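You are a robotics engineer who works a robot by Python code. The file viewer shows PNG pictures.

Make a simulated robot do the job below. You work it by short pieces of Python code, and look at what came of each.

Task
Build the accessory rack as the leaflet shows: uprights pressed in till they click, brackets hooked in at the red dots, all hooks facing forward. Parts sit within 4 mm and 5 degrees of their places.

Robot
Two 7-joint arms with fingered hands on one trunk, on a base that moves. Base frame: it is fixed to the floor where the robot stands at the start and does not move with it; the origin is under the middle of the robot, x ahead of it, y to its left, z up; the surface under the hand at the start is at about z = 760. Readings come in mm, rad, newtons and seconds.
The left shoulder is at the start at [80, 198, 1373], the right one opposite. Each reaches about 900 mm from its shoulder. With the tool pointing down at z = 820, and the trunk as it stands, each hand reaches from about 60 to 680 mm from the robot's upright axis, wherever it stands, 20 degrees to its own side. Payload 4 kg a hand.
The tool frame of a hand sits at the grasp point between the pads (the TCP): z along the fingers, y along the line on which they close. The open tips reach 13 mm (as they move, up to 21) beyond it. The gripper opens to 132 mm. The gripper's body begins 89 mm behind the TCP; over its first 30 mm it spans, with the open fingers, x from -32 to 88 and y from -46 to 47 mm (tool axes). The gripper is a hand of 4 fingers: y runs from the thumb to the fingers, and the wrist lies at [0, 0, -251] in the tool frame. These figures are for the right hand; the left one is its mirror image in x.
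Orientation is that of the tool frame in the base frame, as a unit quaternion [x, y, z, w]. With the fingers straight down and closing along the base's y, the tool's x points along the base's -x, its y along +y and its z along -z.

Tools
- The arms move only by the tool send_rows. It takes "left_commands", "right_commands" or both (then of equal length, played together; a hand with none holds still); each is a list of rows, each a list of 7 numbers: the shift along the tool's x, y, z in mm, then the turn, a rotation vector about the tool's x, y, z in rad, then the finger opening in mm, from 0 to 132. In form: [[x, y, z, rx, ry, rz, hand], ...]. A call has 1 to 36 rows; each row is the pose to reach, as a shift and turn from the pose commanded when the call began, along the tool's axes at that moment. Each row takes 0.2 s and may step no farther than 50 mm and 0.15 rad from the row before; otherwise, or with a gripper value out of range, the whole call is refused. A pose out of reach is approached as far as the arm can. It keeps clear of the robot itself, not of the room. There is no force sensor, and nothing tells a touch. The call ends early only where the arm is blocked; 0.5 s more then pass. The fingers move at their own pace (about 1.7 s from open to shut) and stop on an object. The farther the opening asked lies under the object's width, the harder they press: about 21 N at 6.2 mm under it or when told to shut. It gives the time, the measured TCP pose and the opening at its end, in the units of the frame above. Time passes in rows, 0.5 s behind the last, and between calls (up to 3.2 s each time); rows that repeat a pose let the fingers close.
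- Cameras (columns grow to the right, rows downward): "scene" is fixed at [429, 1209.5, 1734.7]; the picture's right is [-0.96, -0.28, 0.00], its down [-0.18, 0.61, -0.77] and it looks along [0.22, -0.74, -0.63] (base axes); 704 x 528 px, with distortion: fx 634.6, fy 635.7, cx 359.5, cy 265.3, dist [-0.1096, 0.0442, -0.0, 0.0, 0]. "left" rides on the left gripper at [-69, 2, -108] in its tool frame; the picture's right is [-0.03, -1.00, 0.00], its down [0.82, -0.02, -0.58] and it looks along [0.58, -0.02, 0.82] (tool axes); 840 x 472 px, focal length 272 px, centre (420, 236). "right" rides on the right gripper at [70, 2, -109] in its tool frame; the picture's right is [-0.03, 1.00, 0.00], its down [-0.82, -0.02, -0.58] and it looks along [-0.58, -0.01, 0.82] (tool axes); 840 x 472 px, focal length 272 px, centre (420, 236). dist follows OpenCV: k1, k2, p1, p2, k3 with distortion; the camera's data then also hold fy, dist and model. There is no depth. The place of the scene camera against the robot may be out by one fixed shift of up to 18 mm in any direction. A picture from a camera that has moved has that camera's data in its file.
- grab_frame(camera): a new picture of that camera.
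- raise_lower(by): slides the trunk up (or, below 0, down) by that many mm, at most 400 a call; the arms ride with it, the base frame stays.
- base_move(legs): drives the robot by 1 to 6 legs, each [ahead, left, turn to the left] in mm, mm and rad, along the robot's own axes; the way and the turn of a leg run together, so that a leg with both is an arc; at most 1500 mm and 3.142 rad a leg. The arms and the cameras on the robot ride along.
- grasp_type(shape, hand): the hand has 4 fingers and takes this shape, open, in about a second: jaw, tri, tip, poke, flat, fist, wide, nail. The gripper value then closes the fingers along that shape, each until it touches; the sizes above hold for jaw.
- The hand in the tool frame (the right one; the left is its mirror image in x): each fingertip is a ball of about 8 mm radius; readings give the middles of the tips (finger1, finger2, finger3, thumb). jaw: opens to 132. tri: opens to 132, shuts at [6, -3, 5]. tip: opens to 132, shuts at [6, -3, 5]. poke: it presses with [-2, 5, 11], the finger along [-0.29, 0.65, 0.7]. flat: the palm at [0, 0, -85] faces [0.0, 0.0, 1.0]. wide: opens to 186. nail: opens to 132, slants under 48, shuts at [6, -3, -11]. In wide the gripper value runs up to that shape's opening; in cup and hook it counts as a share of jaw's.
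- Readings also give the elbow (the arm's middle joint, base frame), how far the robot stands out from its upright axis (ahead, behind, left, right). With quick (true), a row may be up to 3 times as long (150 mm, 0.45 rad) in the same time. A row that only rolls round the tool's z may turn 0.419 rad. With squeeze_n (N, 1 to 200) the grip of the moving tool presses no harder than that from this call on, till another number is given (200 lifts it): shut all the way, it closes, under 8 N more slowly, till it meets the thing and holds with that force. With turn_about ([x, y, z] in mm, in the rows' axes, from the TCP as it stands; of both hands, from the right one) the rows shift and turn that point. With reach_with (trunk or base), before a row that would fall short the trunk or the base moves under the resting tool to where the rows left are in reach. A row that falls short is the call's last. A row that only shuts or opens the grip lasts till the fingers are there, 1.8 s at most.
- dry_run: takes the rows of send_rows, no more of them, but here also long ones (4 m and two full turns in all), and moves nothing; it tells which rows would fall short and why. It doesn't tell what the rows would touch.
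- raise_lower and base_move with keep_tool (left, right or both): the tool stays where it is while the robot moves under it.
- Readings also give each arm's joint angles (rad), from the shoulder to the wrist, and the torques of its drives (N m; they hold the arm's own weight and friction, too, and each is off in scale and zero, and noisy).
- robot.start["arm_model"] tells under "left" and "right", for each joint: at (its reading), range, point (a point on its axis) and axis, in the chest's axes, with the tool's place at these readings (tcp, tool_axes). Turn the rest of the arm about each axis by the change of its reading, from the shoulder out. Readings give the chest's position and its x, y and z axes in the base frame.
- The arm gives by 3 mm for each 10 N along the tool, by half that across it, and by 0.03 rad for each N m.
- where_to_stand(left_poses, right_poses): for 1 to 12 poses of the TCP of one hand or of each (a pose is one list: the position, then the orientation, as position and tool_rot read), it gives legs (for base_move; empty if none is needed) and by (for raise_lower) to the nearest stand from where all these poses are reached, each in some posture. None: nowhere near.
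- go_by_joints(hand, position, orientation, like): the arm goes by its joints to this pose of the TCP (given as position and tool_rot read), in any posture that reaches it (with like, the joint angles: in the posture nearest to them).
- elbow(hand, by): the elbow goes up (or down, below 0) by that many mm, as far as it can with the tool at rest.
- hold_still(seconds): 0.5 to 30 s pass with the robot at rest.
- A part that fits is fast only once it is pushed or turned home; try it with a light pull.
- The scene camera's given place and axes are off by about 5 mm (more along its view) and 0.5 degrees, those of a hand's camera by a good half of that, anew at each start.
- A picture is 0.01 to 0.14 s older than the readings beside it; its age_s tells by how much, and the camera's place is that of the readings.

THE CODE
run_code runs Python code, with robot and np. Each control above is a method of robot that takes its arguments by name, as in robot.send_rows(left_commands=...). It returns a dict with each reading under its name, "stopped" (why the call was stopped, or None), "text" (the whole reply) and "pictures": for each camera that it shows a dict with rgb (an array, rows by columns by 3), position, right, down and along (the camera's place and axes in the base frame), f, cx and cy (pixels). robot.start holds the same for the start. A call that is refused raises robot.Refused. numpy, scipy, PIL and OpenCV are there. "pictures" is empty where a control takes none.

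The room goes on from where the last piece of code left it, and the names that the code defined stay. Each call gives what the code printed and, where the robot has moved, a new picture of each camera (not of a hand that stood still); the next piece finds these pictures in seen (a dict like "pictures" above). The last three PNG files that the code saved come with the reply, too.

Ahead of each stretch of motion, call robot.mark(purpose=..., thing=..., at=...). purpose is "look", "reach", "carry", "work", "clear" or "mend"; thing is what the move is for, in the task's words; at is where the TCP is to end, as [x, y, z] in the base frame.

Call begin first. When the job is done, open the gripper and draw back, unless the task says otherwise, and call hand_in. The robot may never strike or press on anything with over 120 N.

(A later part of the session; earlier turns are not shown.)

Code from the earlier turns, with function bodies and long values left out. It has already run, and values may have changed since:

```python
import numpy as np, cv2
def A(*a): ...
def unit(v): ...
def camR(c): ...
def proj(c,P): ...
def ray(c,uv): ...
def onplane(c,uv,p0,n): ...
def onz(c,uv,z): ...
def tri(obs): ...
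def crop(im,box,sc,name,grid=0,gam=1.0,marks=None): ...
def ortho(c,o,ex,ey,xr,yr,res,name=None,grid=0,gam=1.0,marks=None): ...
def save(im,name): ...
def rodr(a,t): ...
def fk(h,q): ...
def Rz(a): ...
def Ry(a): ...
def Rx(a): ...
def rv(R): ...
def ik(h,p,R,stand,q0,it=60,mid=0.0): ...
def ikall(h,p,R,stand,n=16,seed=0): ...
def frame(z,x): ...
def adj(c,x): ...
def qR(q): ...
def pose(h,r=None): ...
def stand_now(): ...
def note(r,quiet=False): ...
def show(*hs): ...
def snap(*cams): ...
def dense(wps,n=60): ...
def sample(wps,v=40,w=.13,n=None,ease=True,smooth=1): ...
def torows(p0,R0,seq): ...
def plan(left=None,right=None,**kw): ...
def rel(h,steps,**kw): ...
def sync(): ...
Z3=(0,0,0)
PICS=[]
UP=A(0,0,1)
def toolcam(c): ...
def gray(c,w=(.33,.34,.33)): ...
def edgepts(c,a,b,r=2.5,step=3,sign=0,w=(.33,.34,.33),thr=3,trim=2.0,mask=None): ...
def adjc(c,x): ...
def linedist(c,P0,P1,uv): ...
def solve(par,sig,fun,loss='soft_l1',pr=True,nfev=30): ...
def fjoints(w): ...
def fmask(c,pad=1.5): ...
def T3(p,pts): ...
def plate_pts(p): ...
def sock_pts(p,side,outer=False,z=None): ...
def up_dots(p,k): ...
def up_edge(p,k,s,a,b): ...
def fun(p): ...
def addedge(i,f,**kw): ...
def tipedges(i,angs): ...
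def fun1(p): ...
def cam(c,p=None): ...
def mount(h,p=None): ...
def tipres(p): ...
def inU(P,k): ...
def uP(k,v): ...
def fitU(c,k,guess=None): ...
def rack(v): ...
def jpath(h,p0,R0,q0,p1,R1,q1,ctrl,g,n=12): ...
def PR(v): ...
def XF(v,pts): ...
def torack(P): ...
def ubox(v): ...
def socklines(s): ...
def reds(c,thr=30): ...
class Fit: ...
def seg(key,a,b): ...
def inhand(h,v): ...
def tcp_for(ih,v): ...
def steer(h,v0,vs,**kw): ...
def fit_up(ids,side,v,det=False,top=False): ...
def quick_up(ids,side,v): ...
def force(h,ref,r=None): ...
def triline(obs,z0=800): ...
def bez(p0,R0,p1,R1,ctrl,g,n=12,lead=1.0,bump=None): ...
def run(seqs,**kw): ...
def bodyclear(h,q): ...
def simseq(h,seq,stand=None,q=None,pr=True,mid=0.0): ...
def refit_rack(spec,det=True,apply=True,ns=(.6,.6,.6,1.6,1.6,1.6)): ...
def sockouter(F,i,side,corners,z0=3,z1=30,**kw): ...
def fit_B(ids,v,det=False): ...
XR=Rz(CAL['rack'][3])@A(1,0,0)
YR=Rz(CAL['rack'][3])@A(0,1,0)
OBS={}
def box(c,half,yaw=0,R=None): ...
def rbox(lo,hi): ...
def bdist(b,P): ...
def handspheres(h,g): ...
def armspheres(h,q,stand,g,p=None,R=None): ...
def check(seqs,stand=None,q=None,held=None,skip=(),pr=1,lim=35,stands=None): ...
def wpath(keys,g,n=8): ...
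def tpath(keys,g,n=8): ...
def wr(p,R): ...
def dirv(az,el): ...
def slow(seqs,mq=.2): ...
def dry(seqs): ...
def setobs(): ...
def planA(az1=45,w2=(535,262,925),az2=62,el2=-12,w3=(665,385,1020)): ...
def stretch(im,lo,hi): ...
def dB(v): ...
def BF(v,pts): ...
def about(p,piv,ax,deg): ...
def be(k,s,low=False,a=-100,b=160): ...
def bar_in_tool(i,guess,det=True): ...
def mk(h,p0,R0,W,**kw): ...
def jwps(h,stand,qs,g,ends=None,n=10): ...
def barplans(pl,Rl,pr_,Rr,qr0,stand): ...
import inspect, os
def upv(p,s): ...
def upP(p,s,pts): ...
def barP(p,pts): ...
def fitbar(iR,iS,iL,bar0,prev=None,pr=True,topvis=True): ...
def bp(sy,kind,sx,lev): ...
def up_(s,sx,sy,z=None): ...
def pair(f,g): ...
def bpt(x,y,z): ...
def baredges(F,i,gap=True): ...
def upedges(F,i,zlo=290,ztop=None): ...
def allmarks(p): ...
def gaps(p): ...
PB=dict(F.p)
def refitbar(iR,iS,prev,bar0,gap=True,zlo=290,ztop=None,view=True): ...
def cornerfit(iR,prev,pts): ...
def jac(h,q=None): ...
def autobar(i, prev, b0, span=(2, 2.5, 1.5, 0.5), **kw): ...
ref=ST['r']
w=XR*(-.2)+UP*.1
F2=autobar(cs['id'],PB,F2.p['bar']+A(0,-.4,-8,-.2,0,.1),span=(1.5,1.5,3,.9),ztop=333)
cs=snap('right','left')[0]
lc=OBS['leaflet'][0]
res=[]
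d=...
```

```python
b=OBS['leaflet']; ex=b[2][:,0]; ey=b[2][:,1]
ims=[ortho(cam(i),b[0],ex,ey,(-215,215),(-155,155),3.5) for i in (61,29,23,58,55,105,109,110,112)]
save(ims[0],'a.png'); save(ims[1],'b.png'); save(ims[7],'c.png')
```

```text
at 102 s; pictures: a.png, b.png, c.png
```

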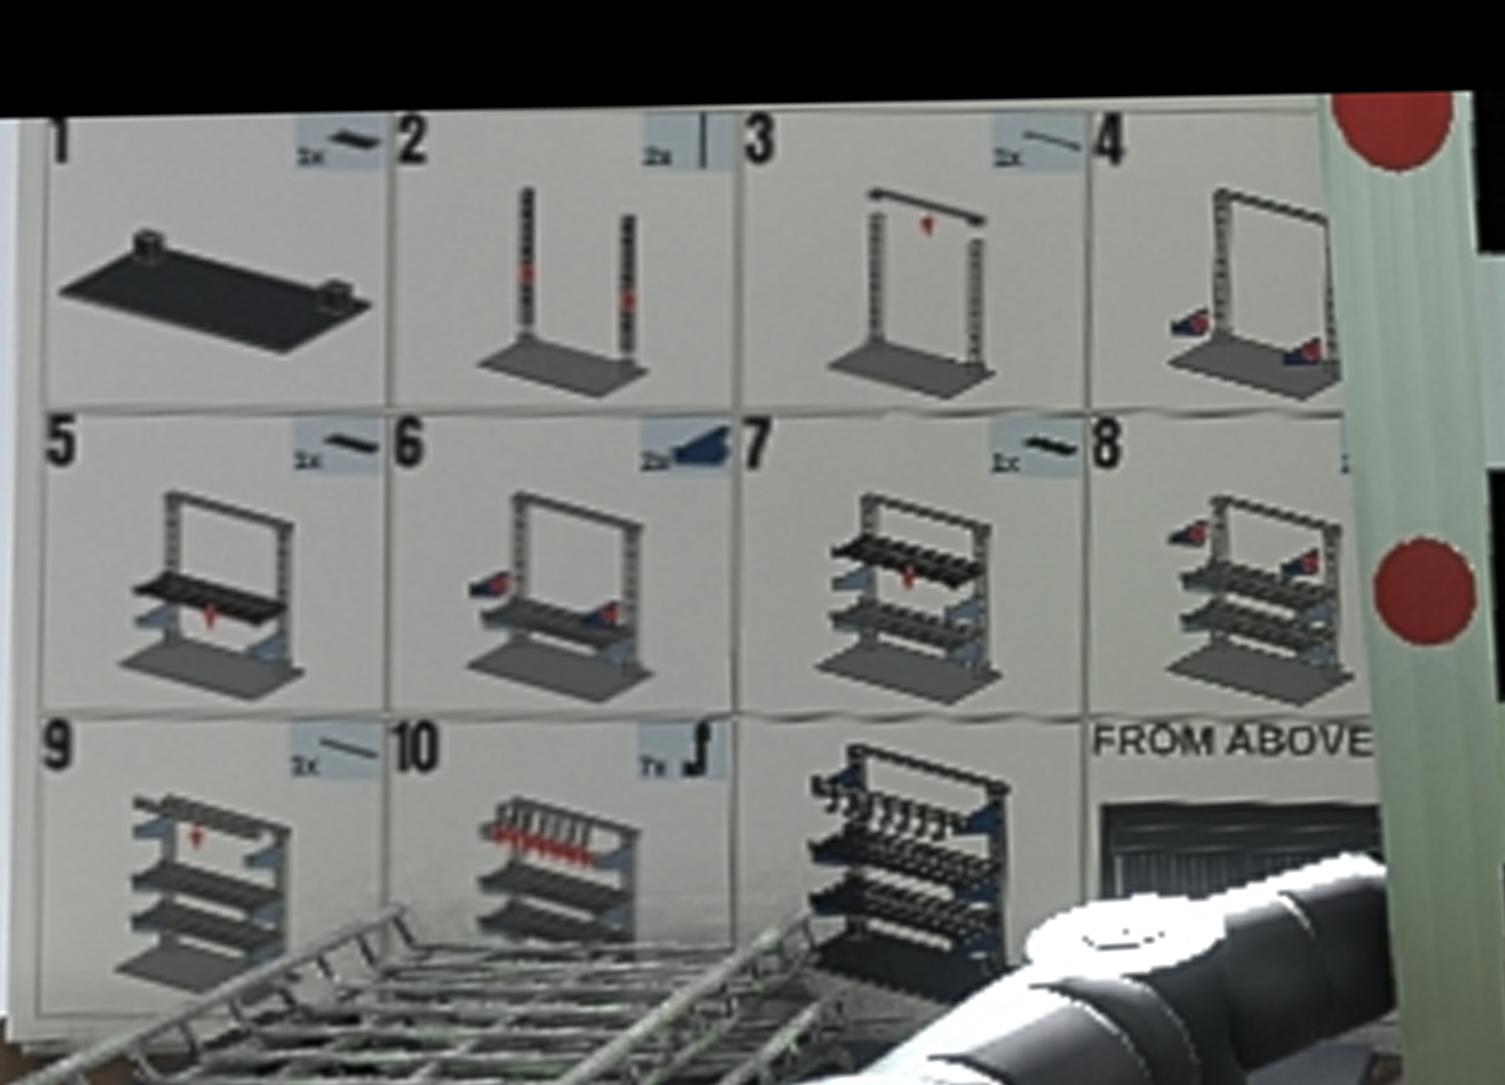

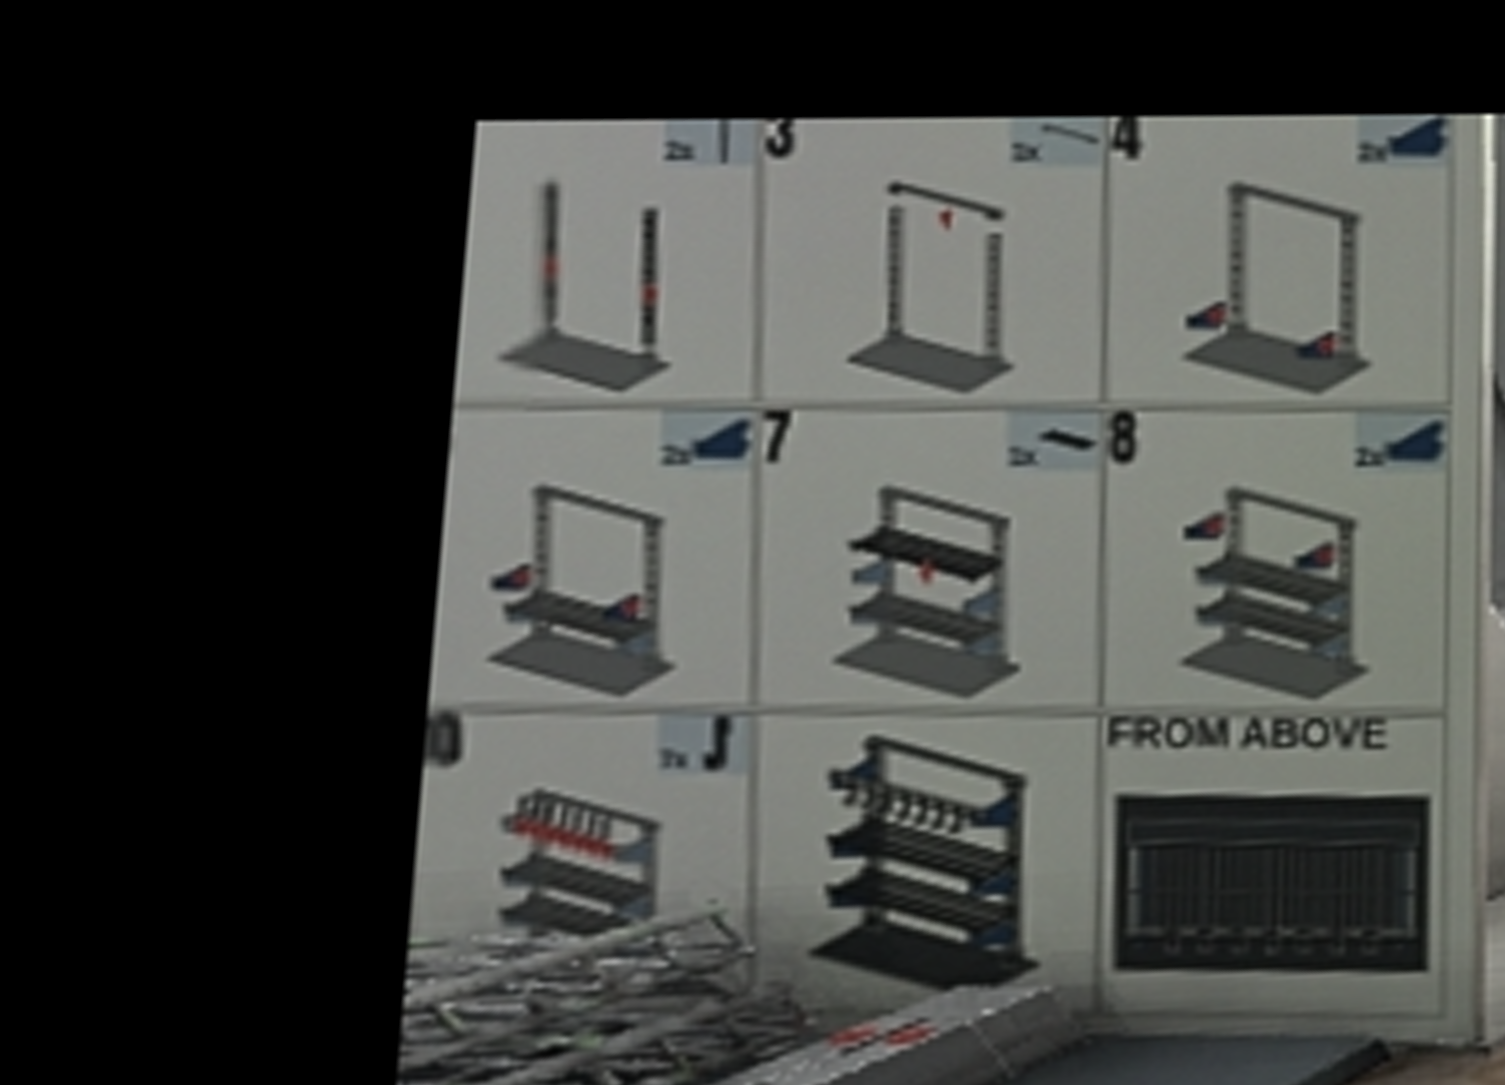

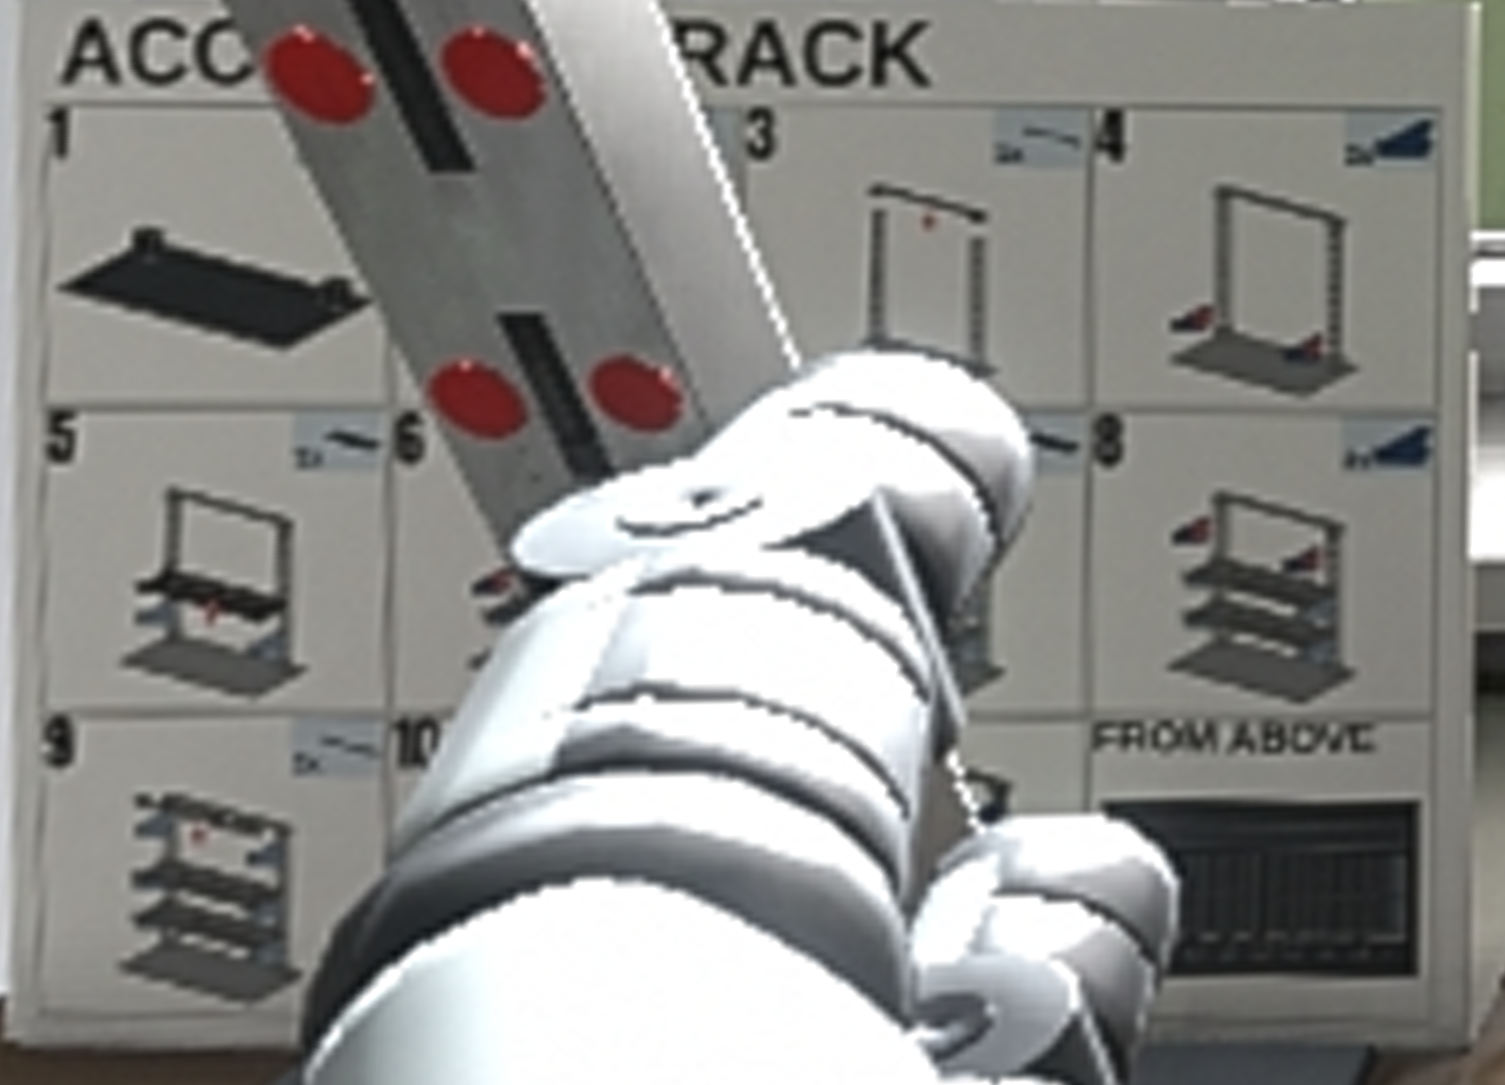

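```python
rel('left',[(-3.5*UP,Z3,0),(-6.5*UP,Z3,0),(-7.5*UP,Z3,0)]); print(force('left',ref))
cs=snap('right','left')[0]; F4=autobar(cs['id'],PB,F2.p['bar'],span=(1,1,1,.3),ztop=333)
```

```text
left p [ 647.4   58.9 1124.1] err [-0.64 -0.05  2.66] rot deg [-0.07 -0.44 -0.22] w 21.9
[ 1.8  0.6 -9.  -0.3 -0.   0.1]
pic 117 right
pic 118 left
start [  1.07  -2.34 354.01  -0.15  -0.09] -603
   lL [0.41 0.21] +- [0.1  0.12]
   lR [0.37 0.45] +- [0.1  0.12]
   bar [  1.15  -1.35 354.69  -0.08   0.52  -0.19] +- [0.52 0.56 0.14 0.05 0.2  0.16]
   n 268 median|r| 0.2 >3: 9
  E [(117, 8, 0.02), (117, 6, 0.01), (117, 16, 0.05), (117, 8, -0.0), (117, 9, 0.01), (117, 6, -0.04), (117, 17, 0.06), (117, 8, -0.14), (117, 36, -0.01), (117, 24, 0.08), (117, 22, -0.13), (117, 21, 0.91), (117, 20, 0.08), (117, 11, -1.79), (117, 20, 0.09), (117, 20, 0.25)]
  P [(117, [0.5, -0.1]), (117, [0.0, -0.1]), (117, [0.2, 0.2]), (117, [-0.0, -0.1]), (117, [-0.9, -0.1]), (117, [-1.3, 0.1]), (117, [-0.7, -0.0]), (117, [-0.8, -0.3])]
  n {117: [-1.0, -0.3, -0.1, -1.0, 0.0, -1.5]}
1 top [  0.62 148.74 349.78] cap mouth [  0.81 149.6  337.84] cap-top [  0.19   0.85 -11.94]
-1 top [   2.21 -150.98  349.77] cap mouth [  -0.03 -149.86  338.26] cap-top [ -2.23   1.13 -11.51]
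at 103 s; pictures: scene, right, a.png, b.png
```

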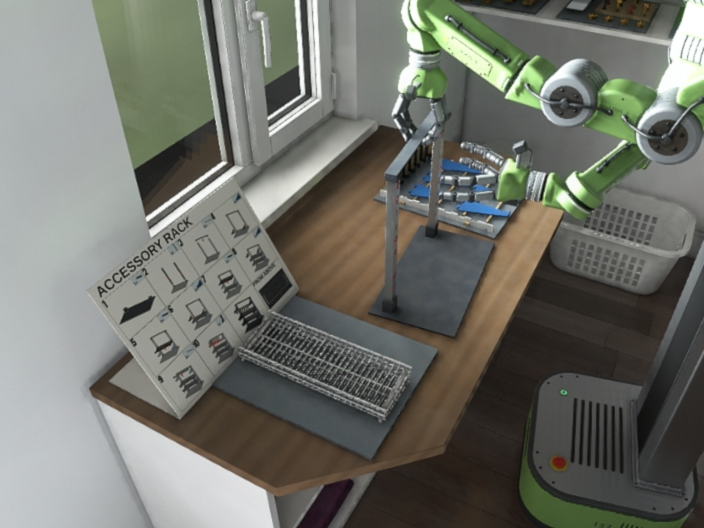

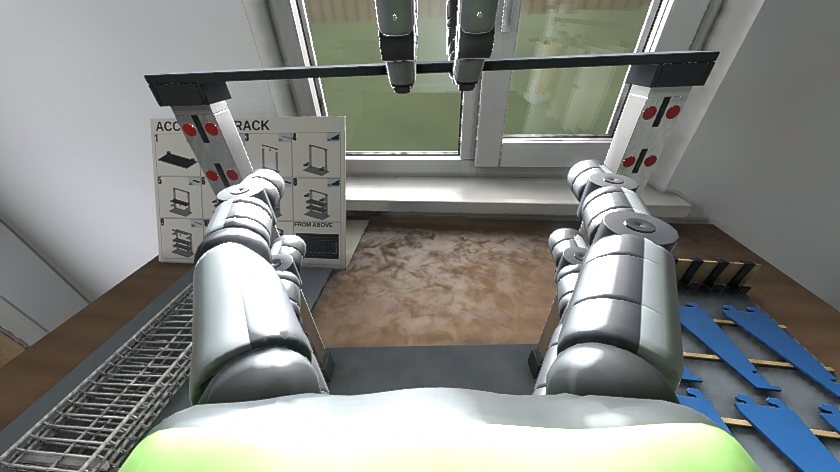

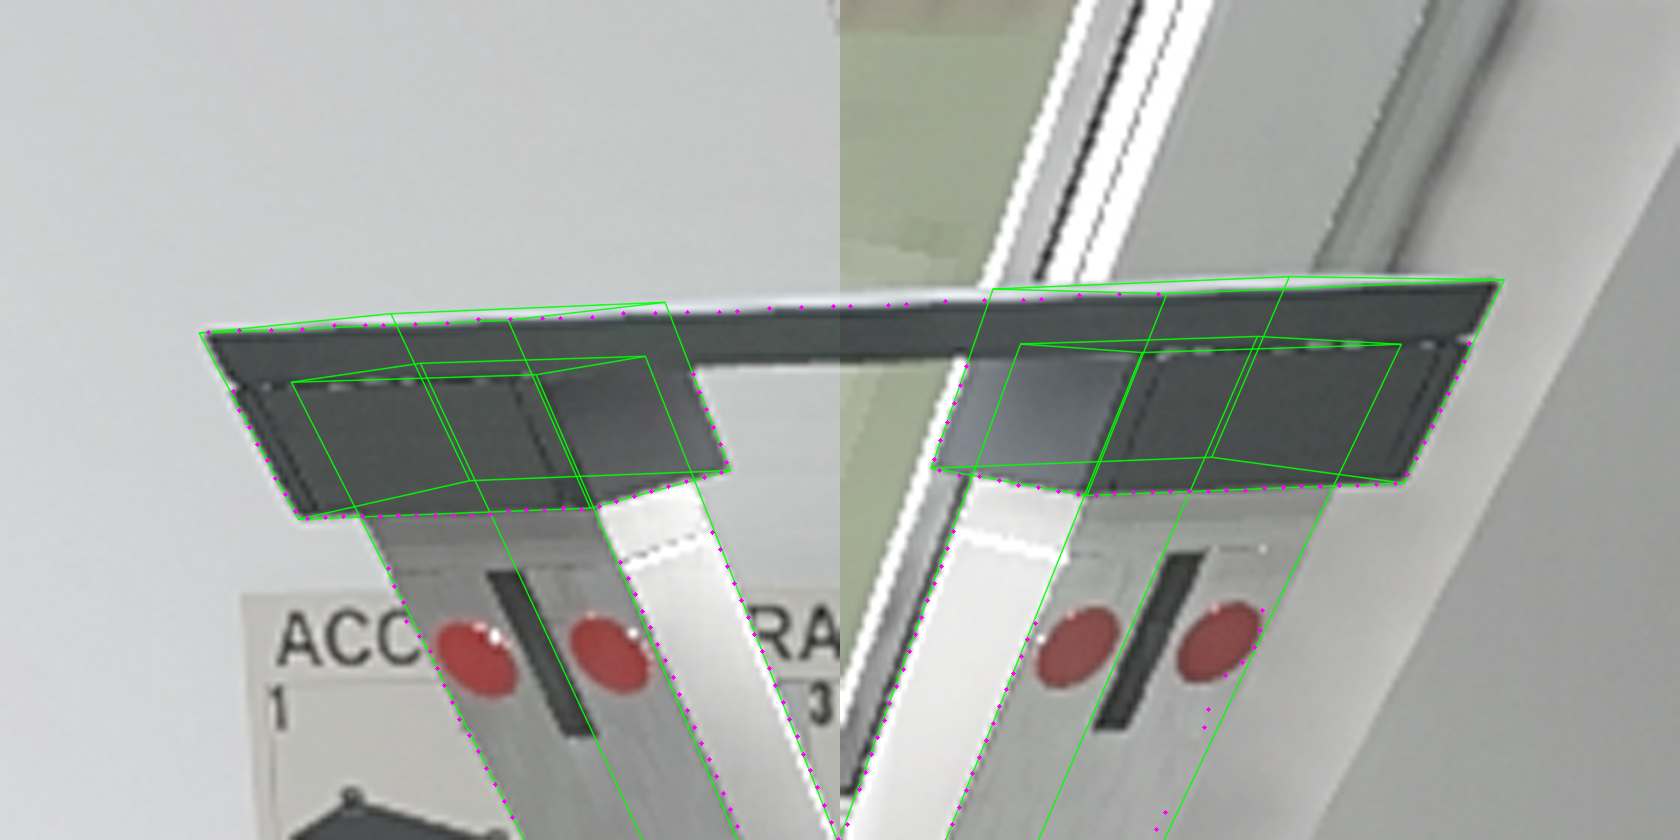

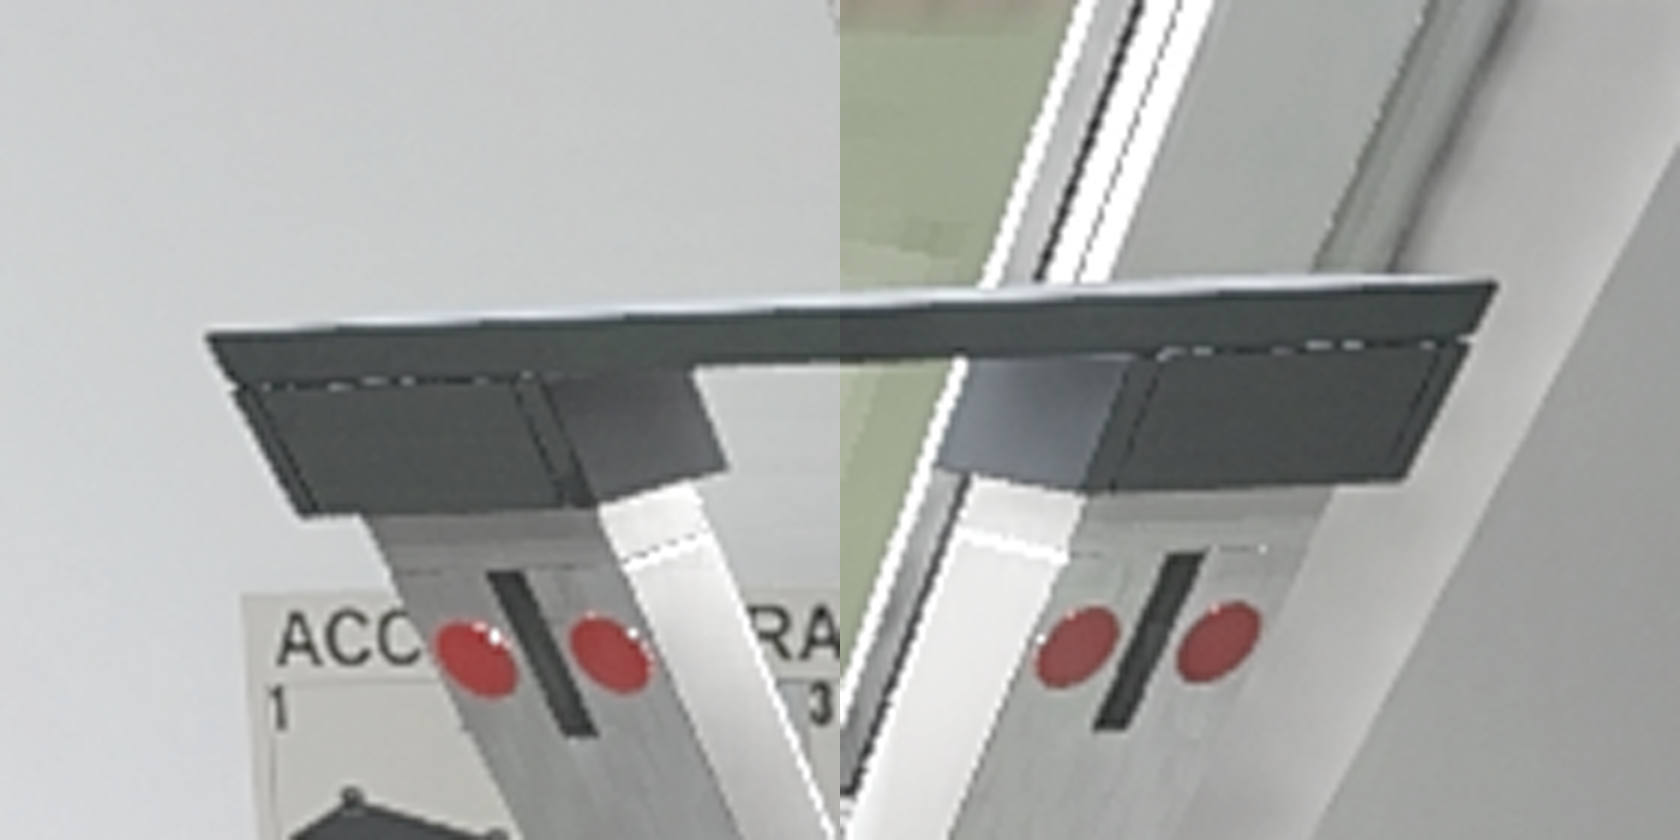

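```python
tc=A(600,-330,775); res=[]
for c in PICS:
    if c['name']=='scene': continue
    cc=cam(c['id']); d=(tc-cc['position'])
    if d@cc['along']>50:
        uv=proj(cc,tc)
        if -100<uv[0]<940 and -100<uv[1]<400: res.append((round(d@cc['along']),c['id'],c['name'],uv.round().tolist(),np.round(cc['position']).tolist()))
for r_ in sorted(res,key=lambda x:x[0]): print(r_)
save(np.vstack([np.hstack([PICS[i]['rgb'] for i in p]) for p in((2,5),(8,50),(102,117))]),'a.png')
```

```text
(167, 102, 'right', [250.0, -84.0], [491.0, -411.0, 1018.0])
(195, 26, 'left', [755.0, 348.0], [510.0, -72.0, 946.0])
(197, 23, 'left', [755.0, 347.0], [510.0, -71.0, 947.0])
(197, 29, 'left', [754.0, 346.0], [512.0, -72.0, 950.0])
(209, 20, 'left', [735.0, 365.0], [511.0, -71.0, 971.0])
(216, 17, 'left', [723.0, 374.0], [511.0, -72.0, 983.0])
(234, 14, 'left', [698.0, 381.0], [512.0, -71.0, 1008.0])
(274, 5, 'right', [270.0, 108.0], [554.0, -178.0, 1074.0])
(352, 4, 'left', [808.0, 137.0], [684.0, 180.0, 1136.0])
(354, 105, 'right', [735.0, 368.0], [455.0, 88.0, 1132.0])
(354, 108, 'right', [735.0, 368.0], [455.0, 88.0, 1132.0])
(354, 109, 'right', [735.0, 368.0], [455.0, 88.0, 1132.0])
(354, 110, 'right', [735.0, 368.0], [455.0, 88.0, 1132.0])
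(354, 111, 'right', [736.0, 368.0], [455.0, 88.0, 1132.0])
(354, 112, 'right', [735.0, 368.0], [455.0, 88.0, 1132.0])
(354, 114, 'right', [736.0, 368.0], [456.0, 88.0, 1133.0])
(355, 115, 'right', [734.0, 368.0], [456.0, 88.0, 1133.0])
(357, 117, 'right', [732.0, 367.0], [454.0, 88.0, 1133.0])
(410, 2, 'right', [372.0, 278.0], [316.0, -250.0, 1075.0])
(643, 118, 'left', [416.0, 285.0], [653.0, 128.0, 1238.0])
(644, 113, 'left', [417.0, 285.0], [654.0, 128.0, 1239.0])
(645, 116, 'left', [417.0, 284.0], [654.0, 127.0, 1241.0])
(655, 107, 'left', [416.0, 278.0], [652.0, 126.0, 1252.0])
(664, 104, 'left', [414.0, 278.0], [655.0, 130.0, 1262.0])
at 103 s; pictures: a.png
```

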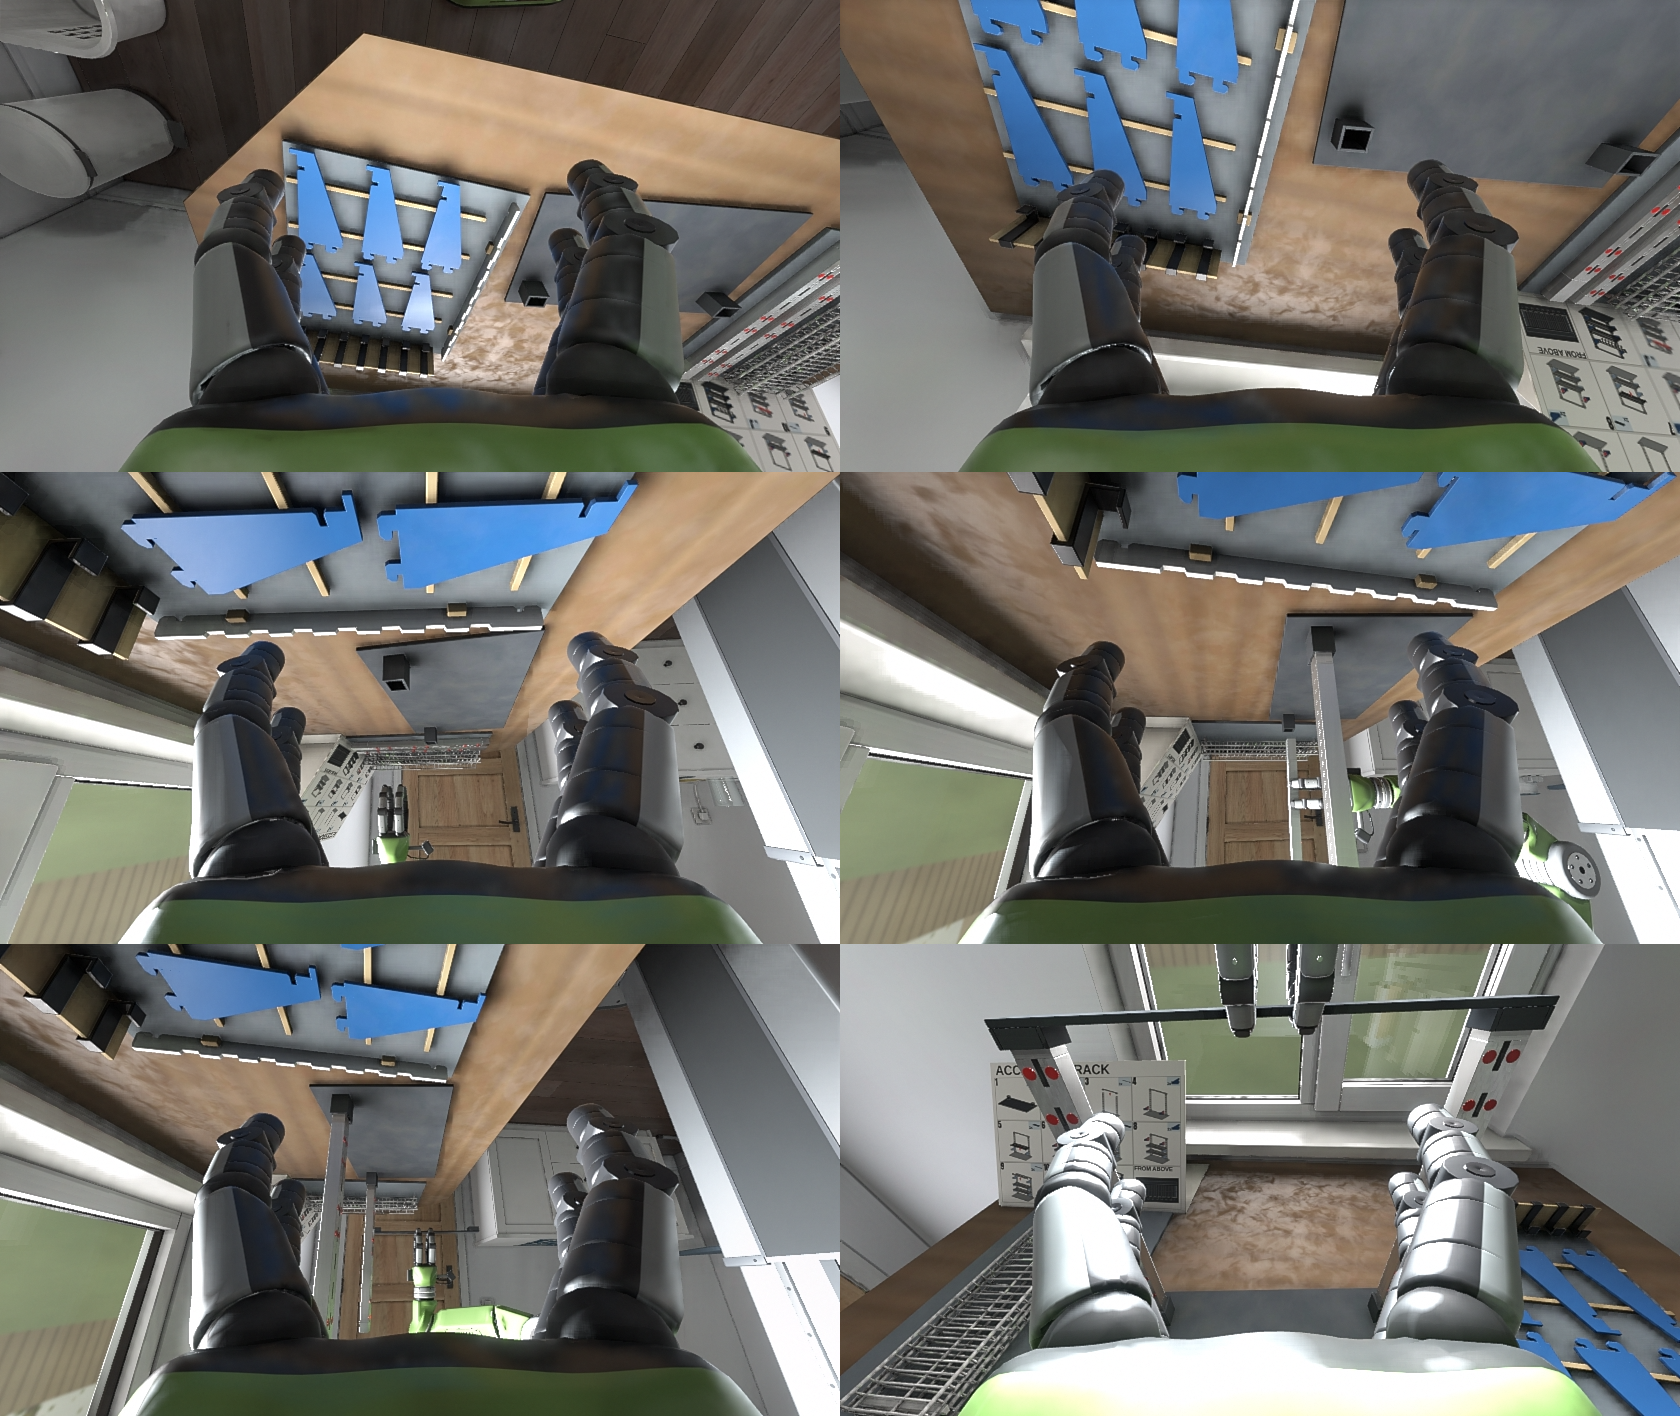

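```python
a=crop(PICS[8],(110,0,380,135),6,None,grid=10); b=crop(PICS[102],(110,0,380,135),6,None,grid=10)
save(np.vstack([a,b]),'a.png')
crop(PICS[5],(220,0,420,230),6,'b.png',grid=10)
```

```text
at 103 s; pictures: a.png, b.png
```

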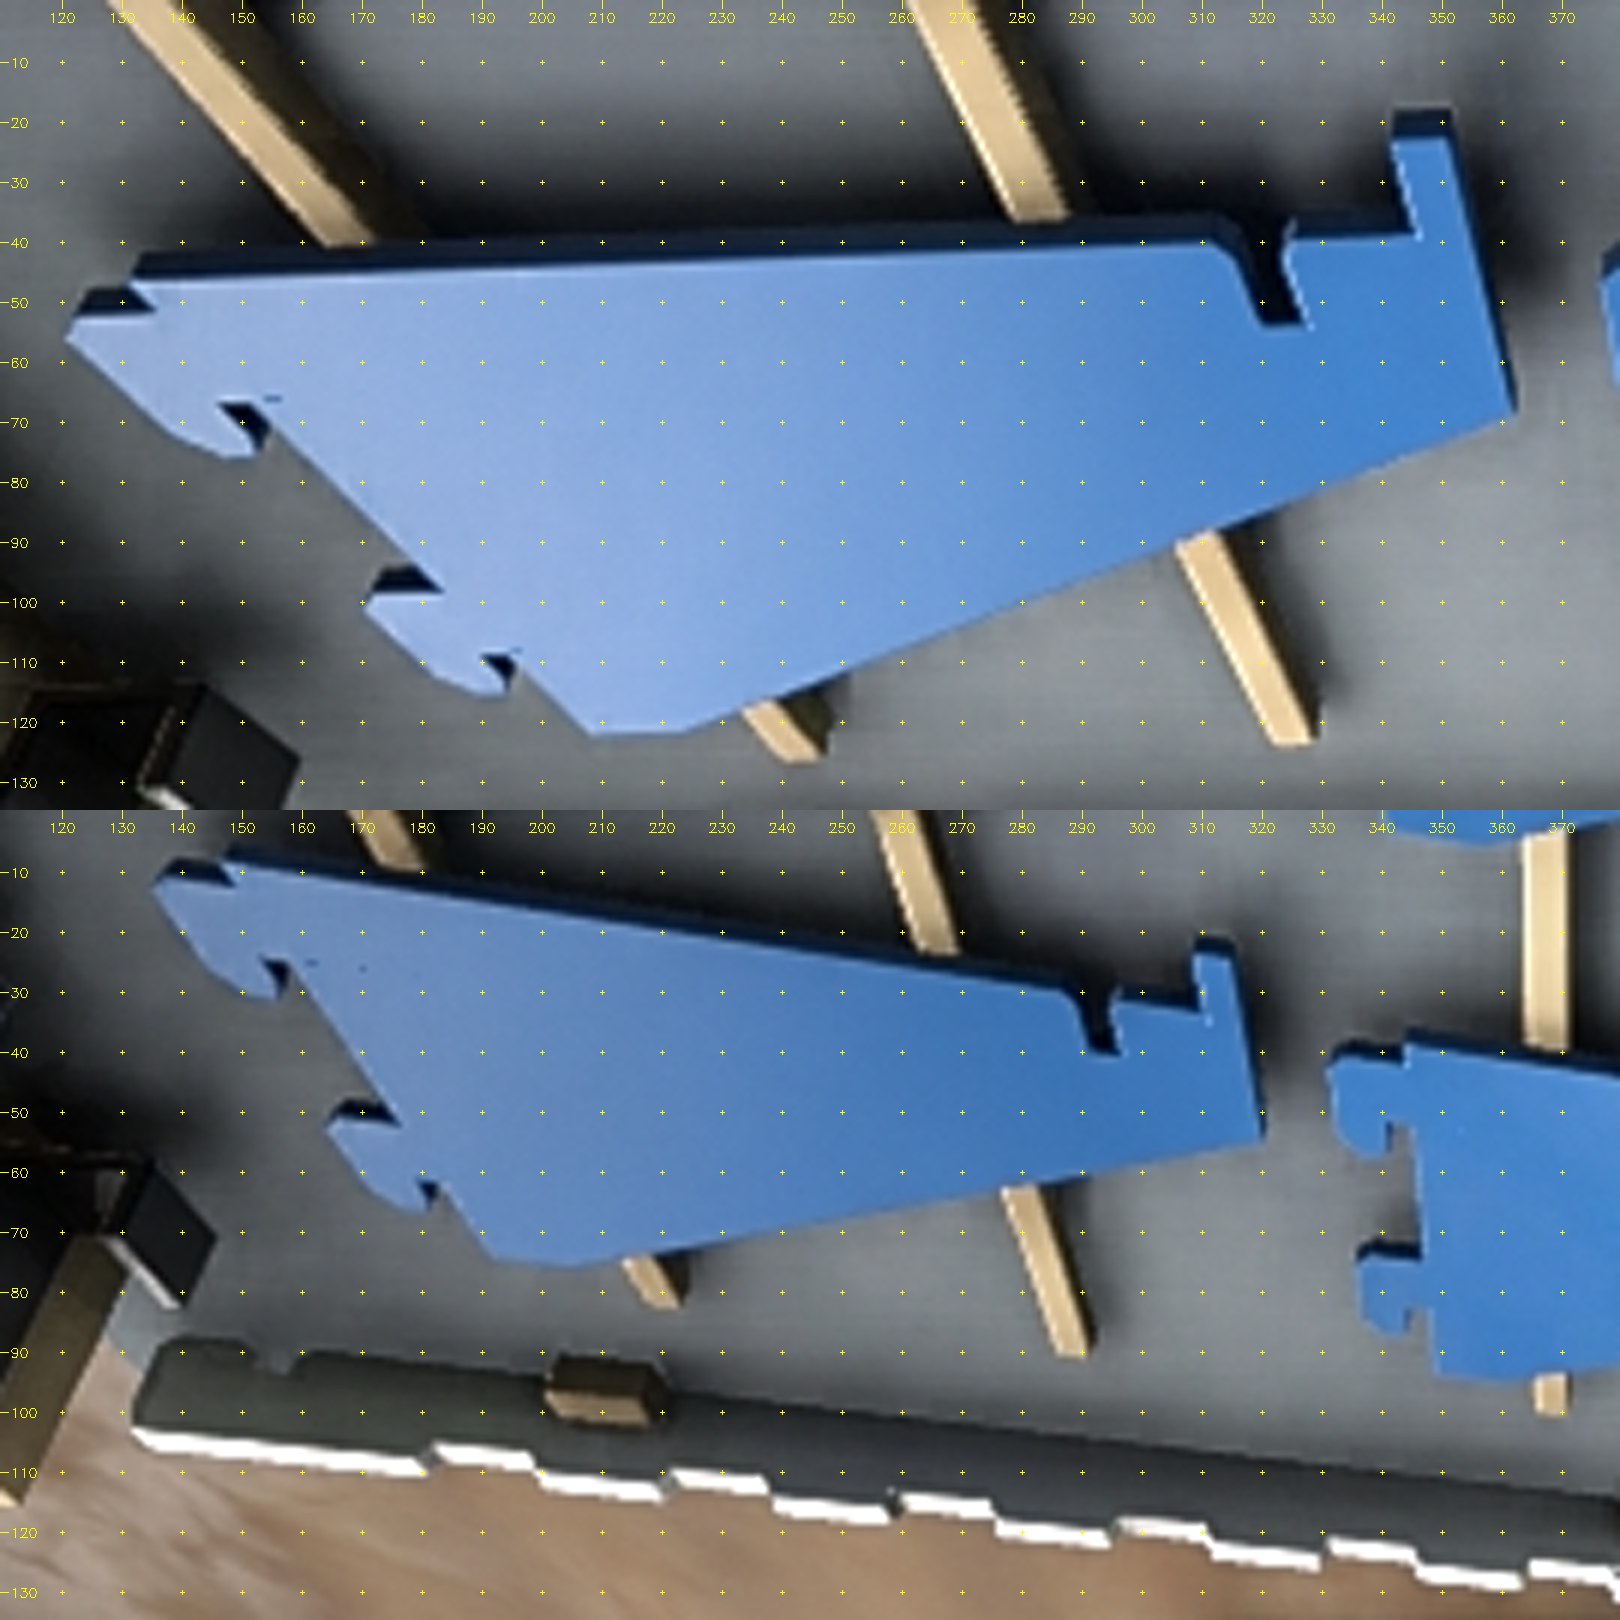

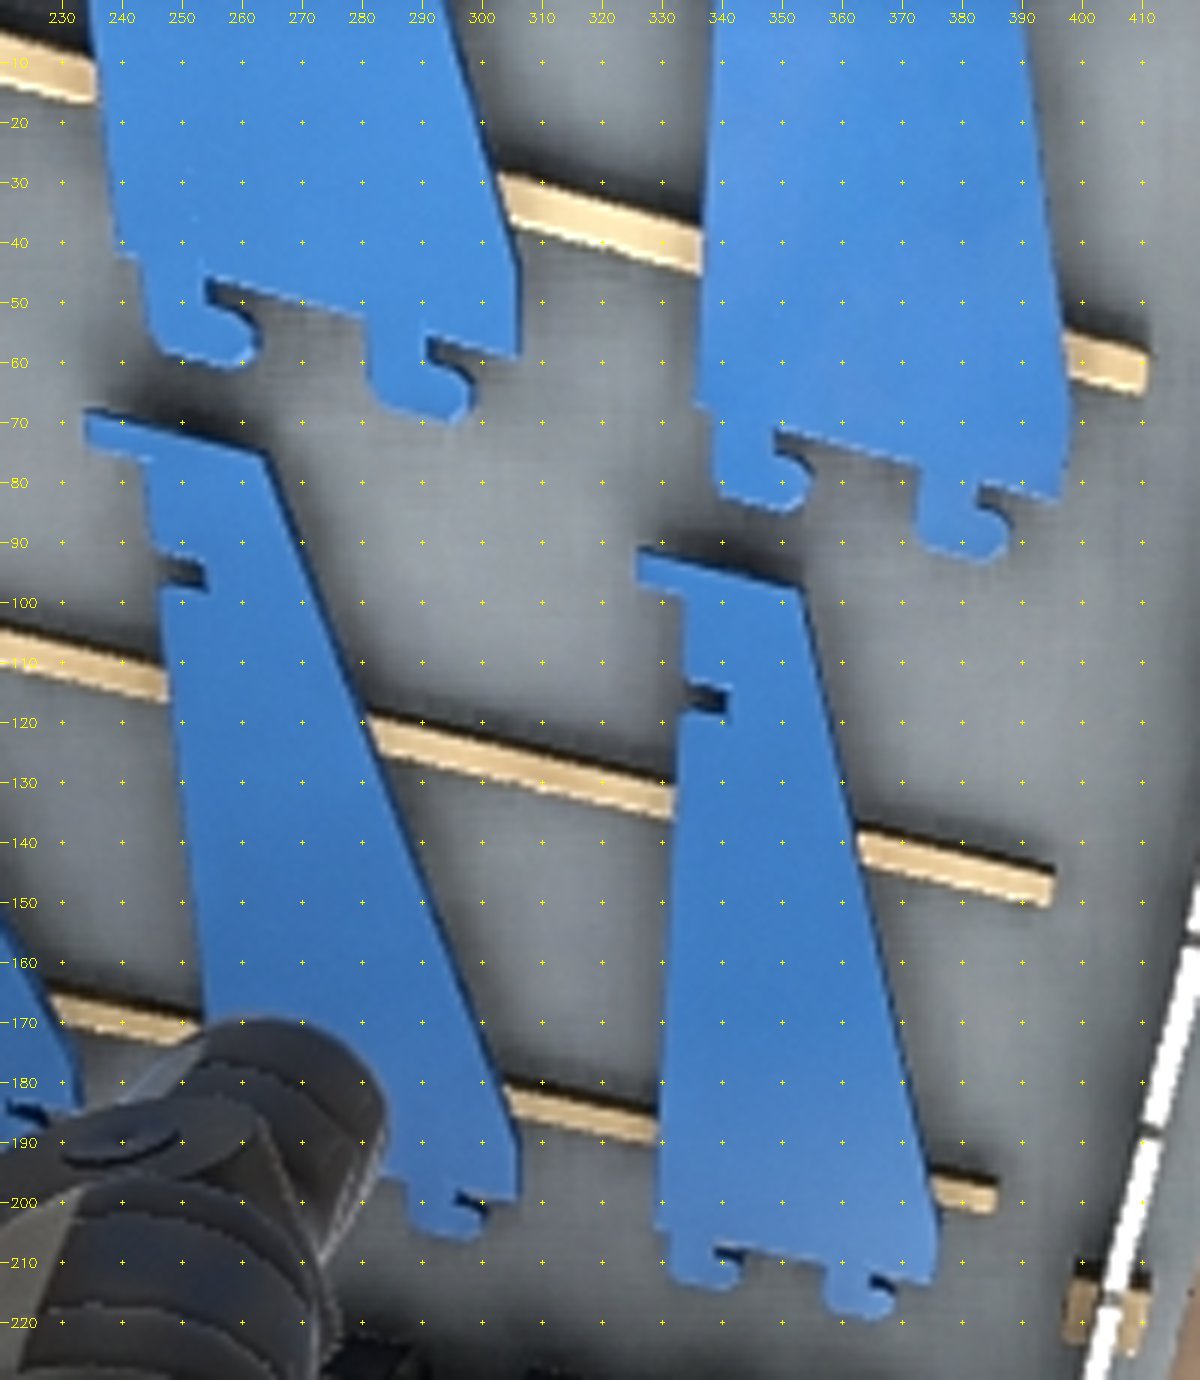

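```python
pts={'roottop':[(8,(131.2,46.3)),(102,(146.2,8.3)),(5,(328.7,204.5))],
'liptop':[(8,(350.6,22.3)),(102,(315.2,23.8)),(5,(325.7,91.5))],
'tipbot':[(8,(362,68.5)),(102,(320.2,54.2)),(5,(353.5,97.8))],
'rootbot':[(8,(208,122)),(102,(191.8,74)),(5,(375.2,213.5))],
'hook2root':[(8,(183.5,98.3)),(102,(176.7,52.5)),(5,(357.5,210))]}
T={}
for k,o in pts.items():
    T[k],e=tri([(cam(i),uv) for i,uv in o]); print(k,T[k],e)
zb=np.mean([v[2] for v in T.values()]); print(zb)
o=onz(cam(8),pts['roottop'][0][1],zb); o2=onz(cam(8),(345.7,38.7),zb); ex=unit(o-o2); ey=np.cross(ex,UP); print(o,ex,np.degrees(np.arctan2(ex[1],ex[0])),ey)
a=ortho(cam(8),o,ex,ey,(-150,20),(-65,20),9,grid=10)
o=onz(cam(102),pts['roottop'][1][1],zb); o2=onz(cam(102),(309.8,33.1),zb); ex=unit(o-o2); ey=np.cross(ex,UP); print(o,ex,np.degrees(np.arctan2(ex[1],ex[0])),ey)
b=ortho(cam(102),o,ex,ey,(-150,20),(-65,20),9,grid=10)
save(np.vstack([a,b]),'a.png')
```

```text
roottop [ 708.81 -293.65  779.46] [[0.1, 1.4], [0.5, -1.1], [-0.0, 0.2]]
liptop [ 586.58 -269.58  778.81] [[0.2, 1.4], [-0.3, -0.9], [-0.0, -0.2]]
tipbot [ 593.41 -244.03  778.15] [[0.2, 1.1], [0.3, -0.7], [-0.1, 0.3]]
rootbot [ 723.39 -238.72  779.35] [[0.5, 0.8], [0.2, -0.8], [-0.1, 0.4]]
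hook2root [ 717.57 -259.88  779.78] [[0.6, 1.1], [0.3, -1.0], [-0.1, 0.4]]
779.113561253416
[ 708.3  -294.06  779.11] [ 0.97 -0.25  0.  ] -14.705821660797193 [-0.25 -0.97  0.  ]
[ 710.22 -292.85  779.11] [ 0.97 -0.25  0.  ] -14.638613263078367 [-0.25 -0.97  0.  ]
at 103 s; pictures: a.png
```

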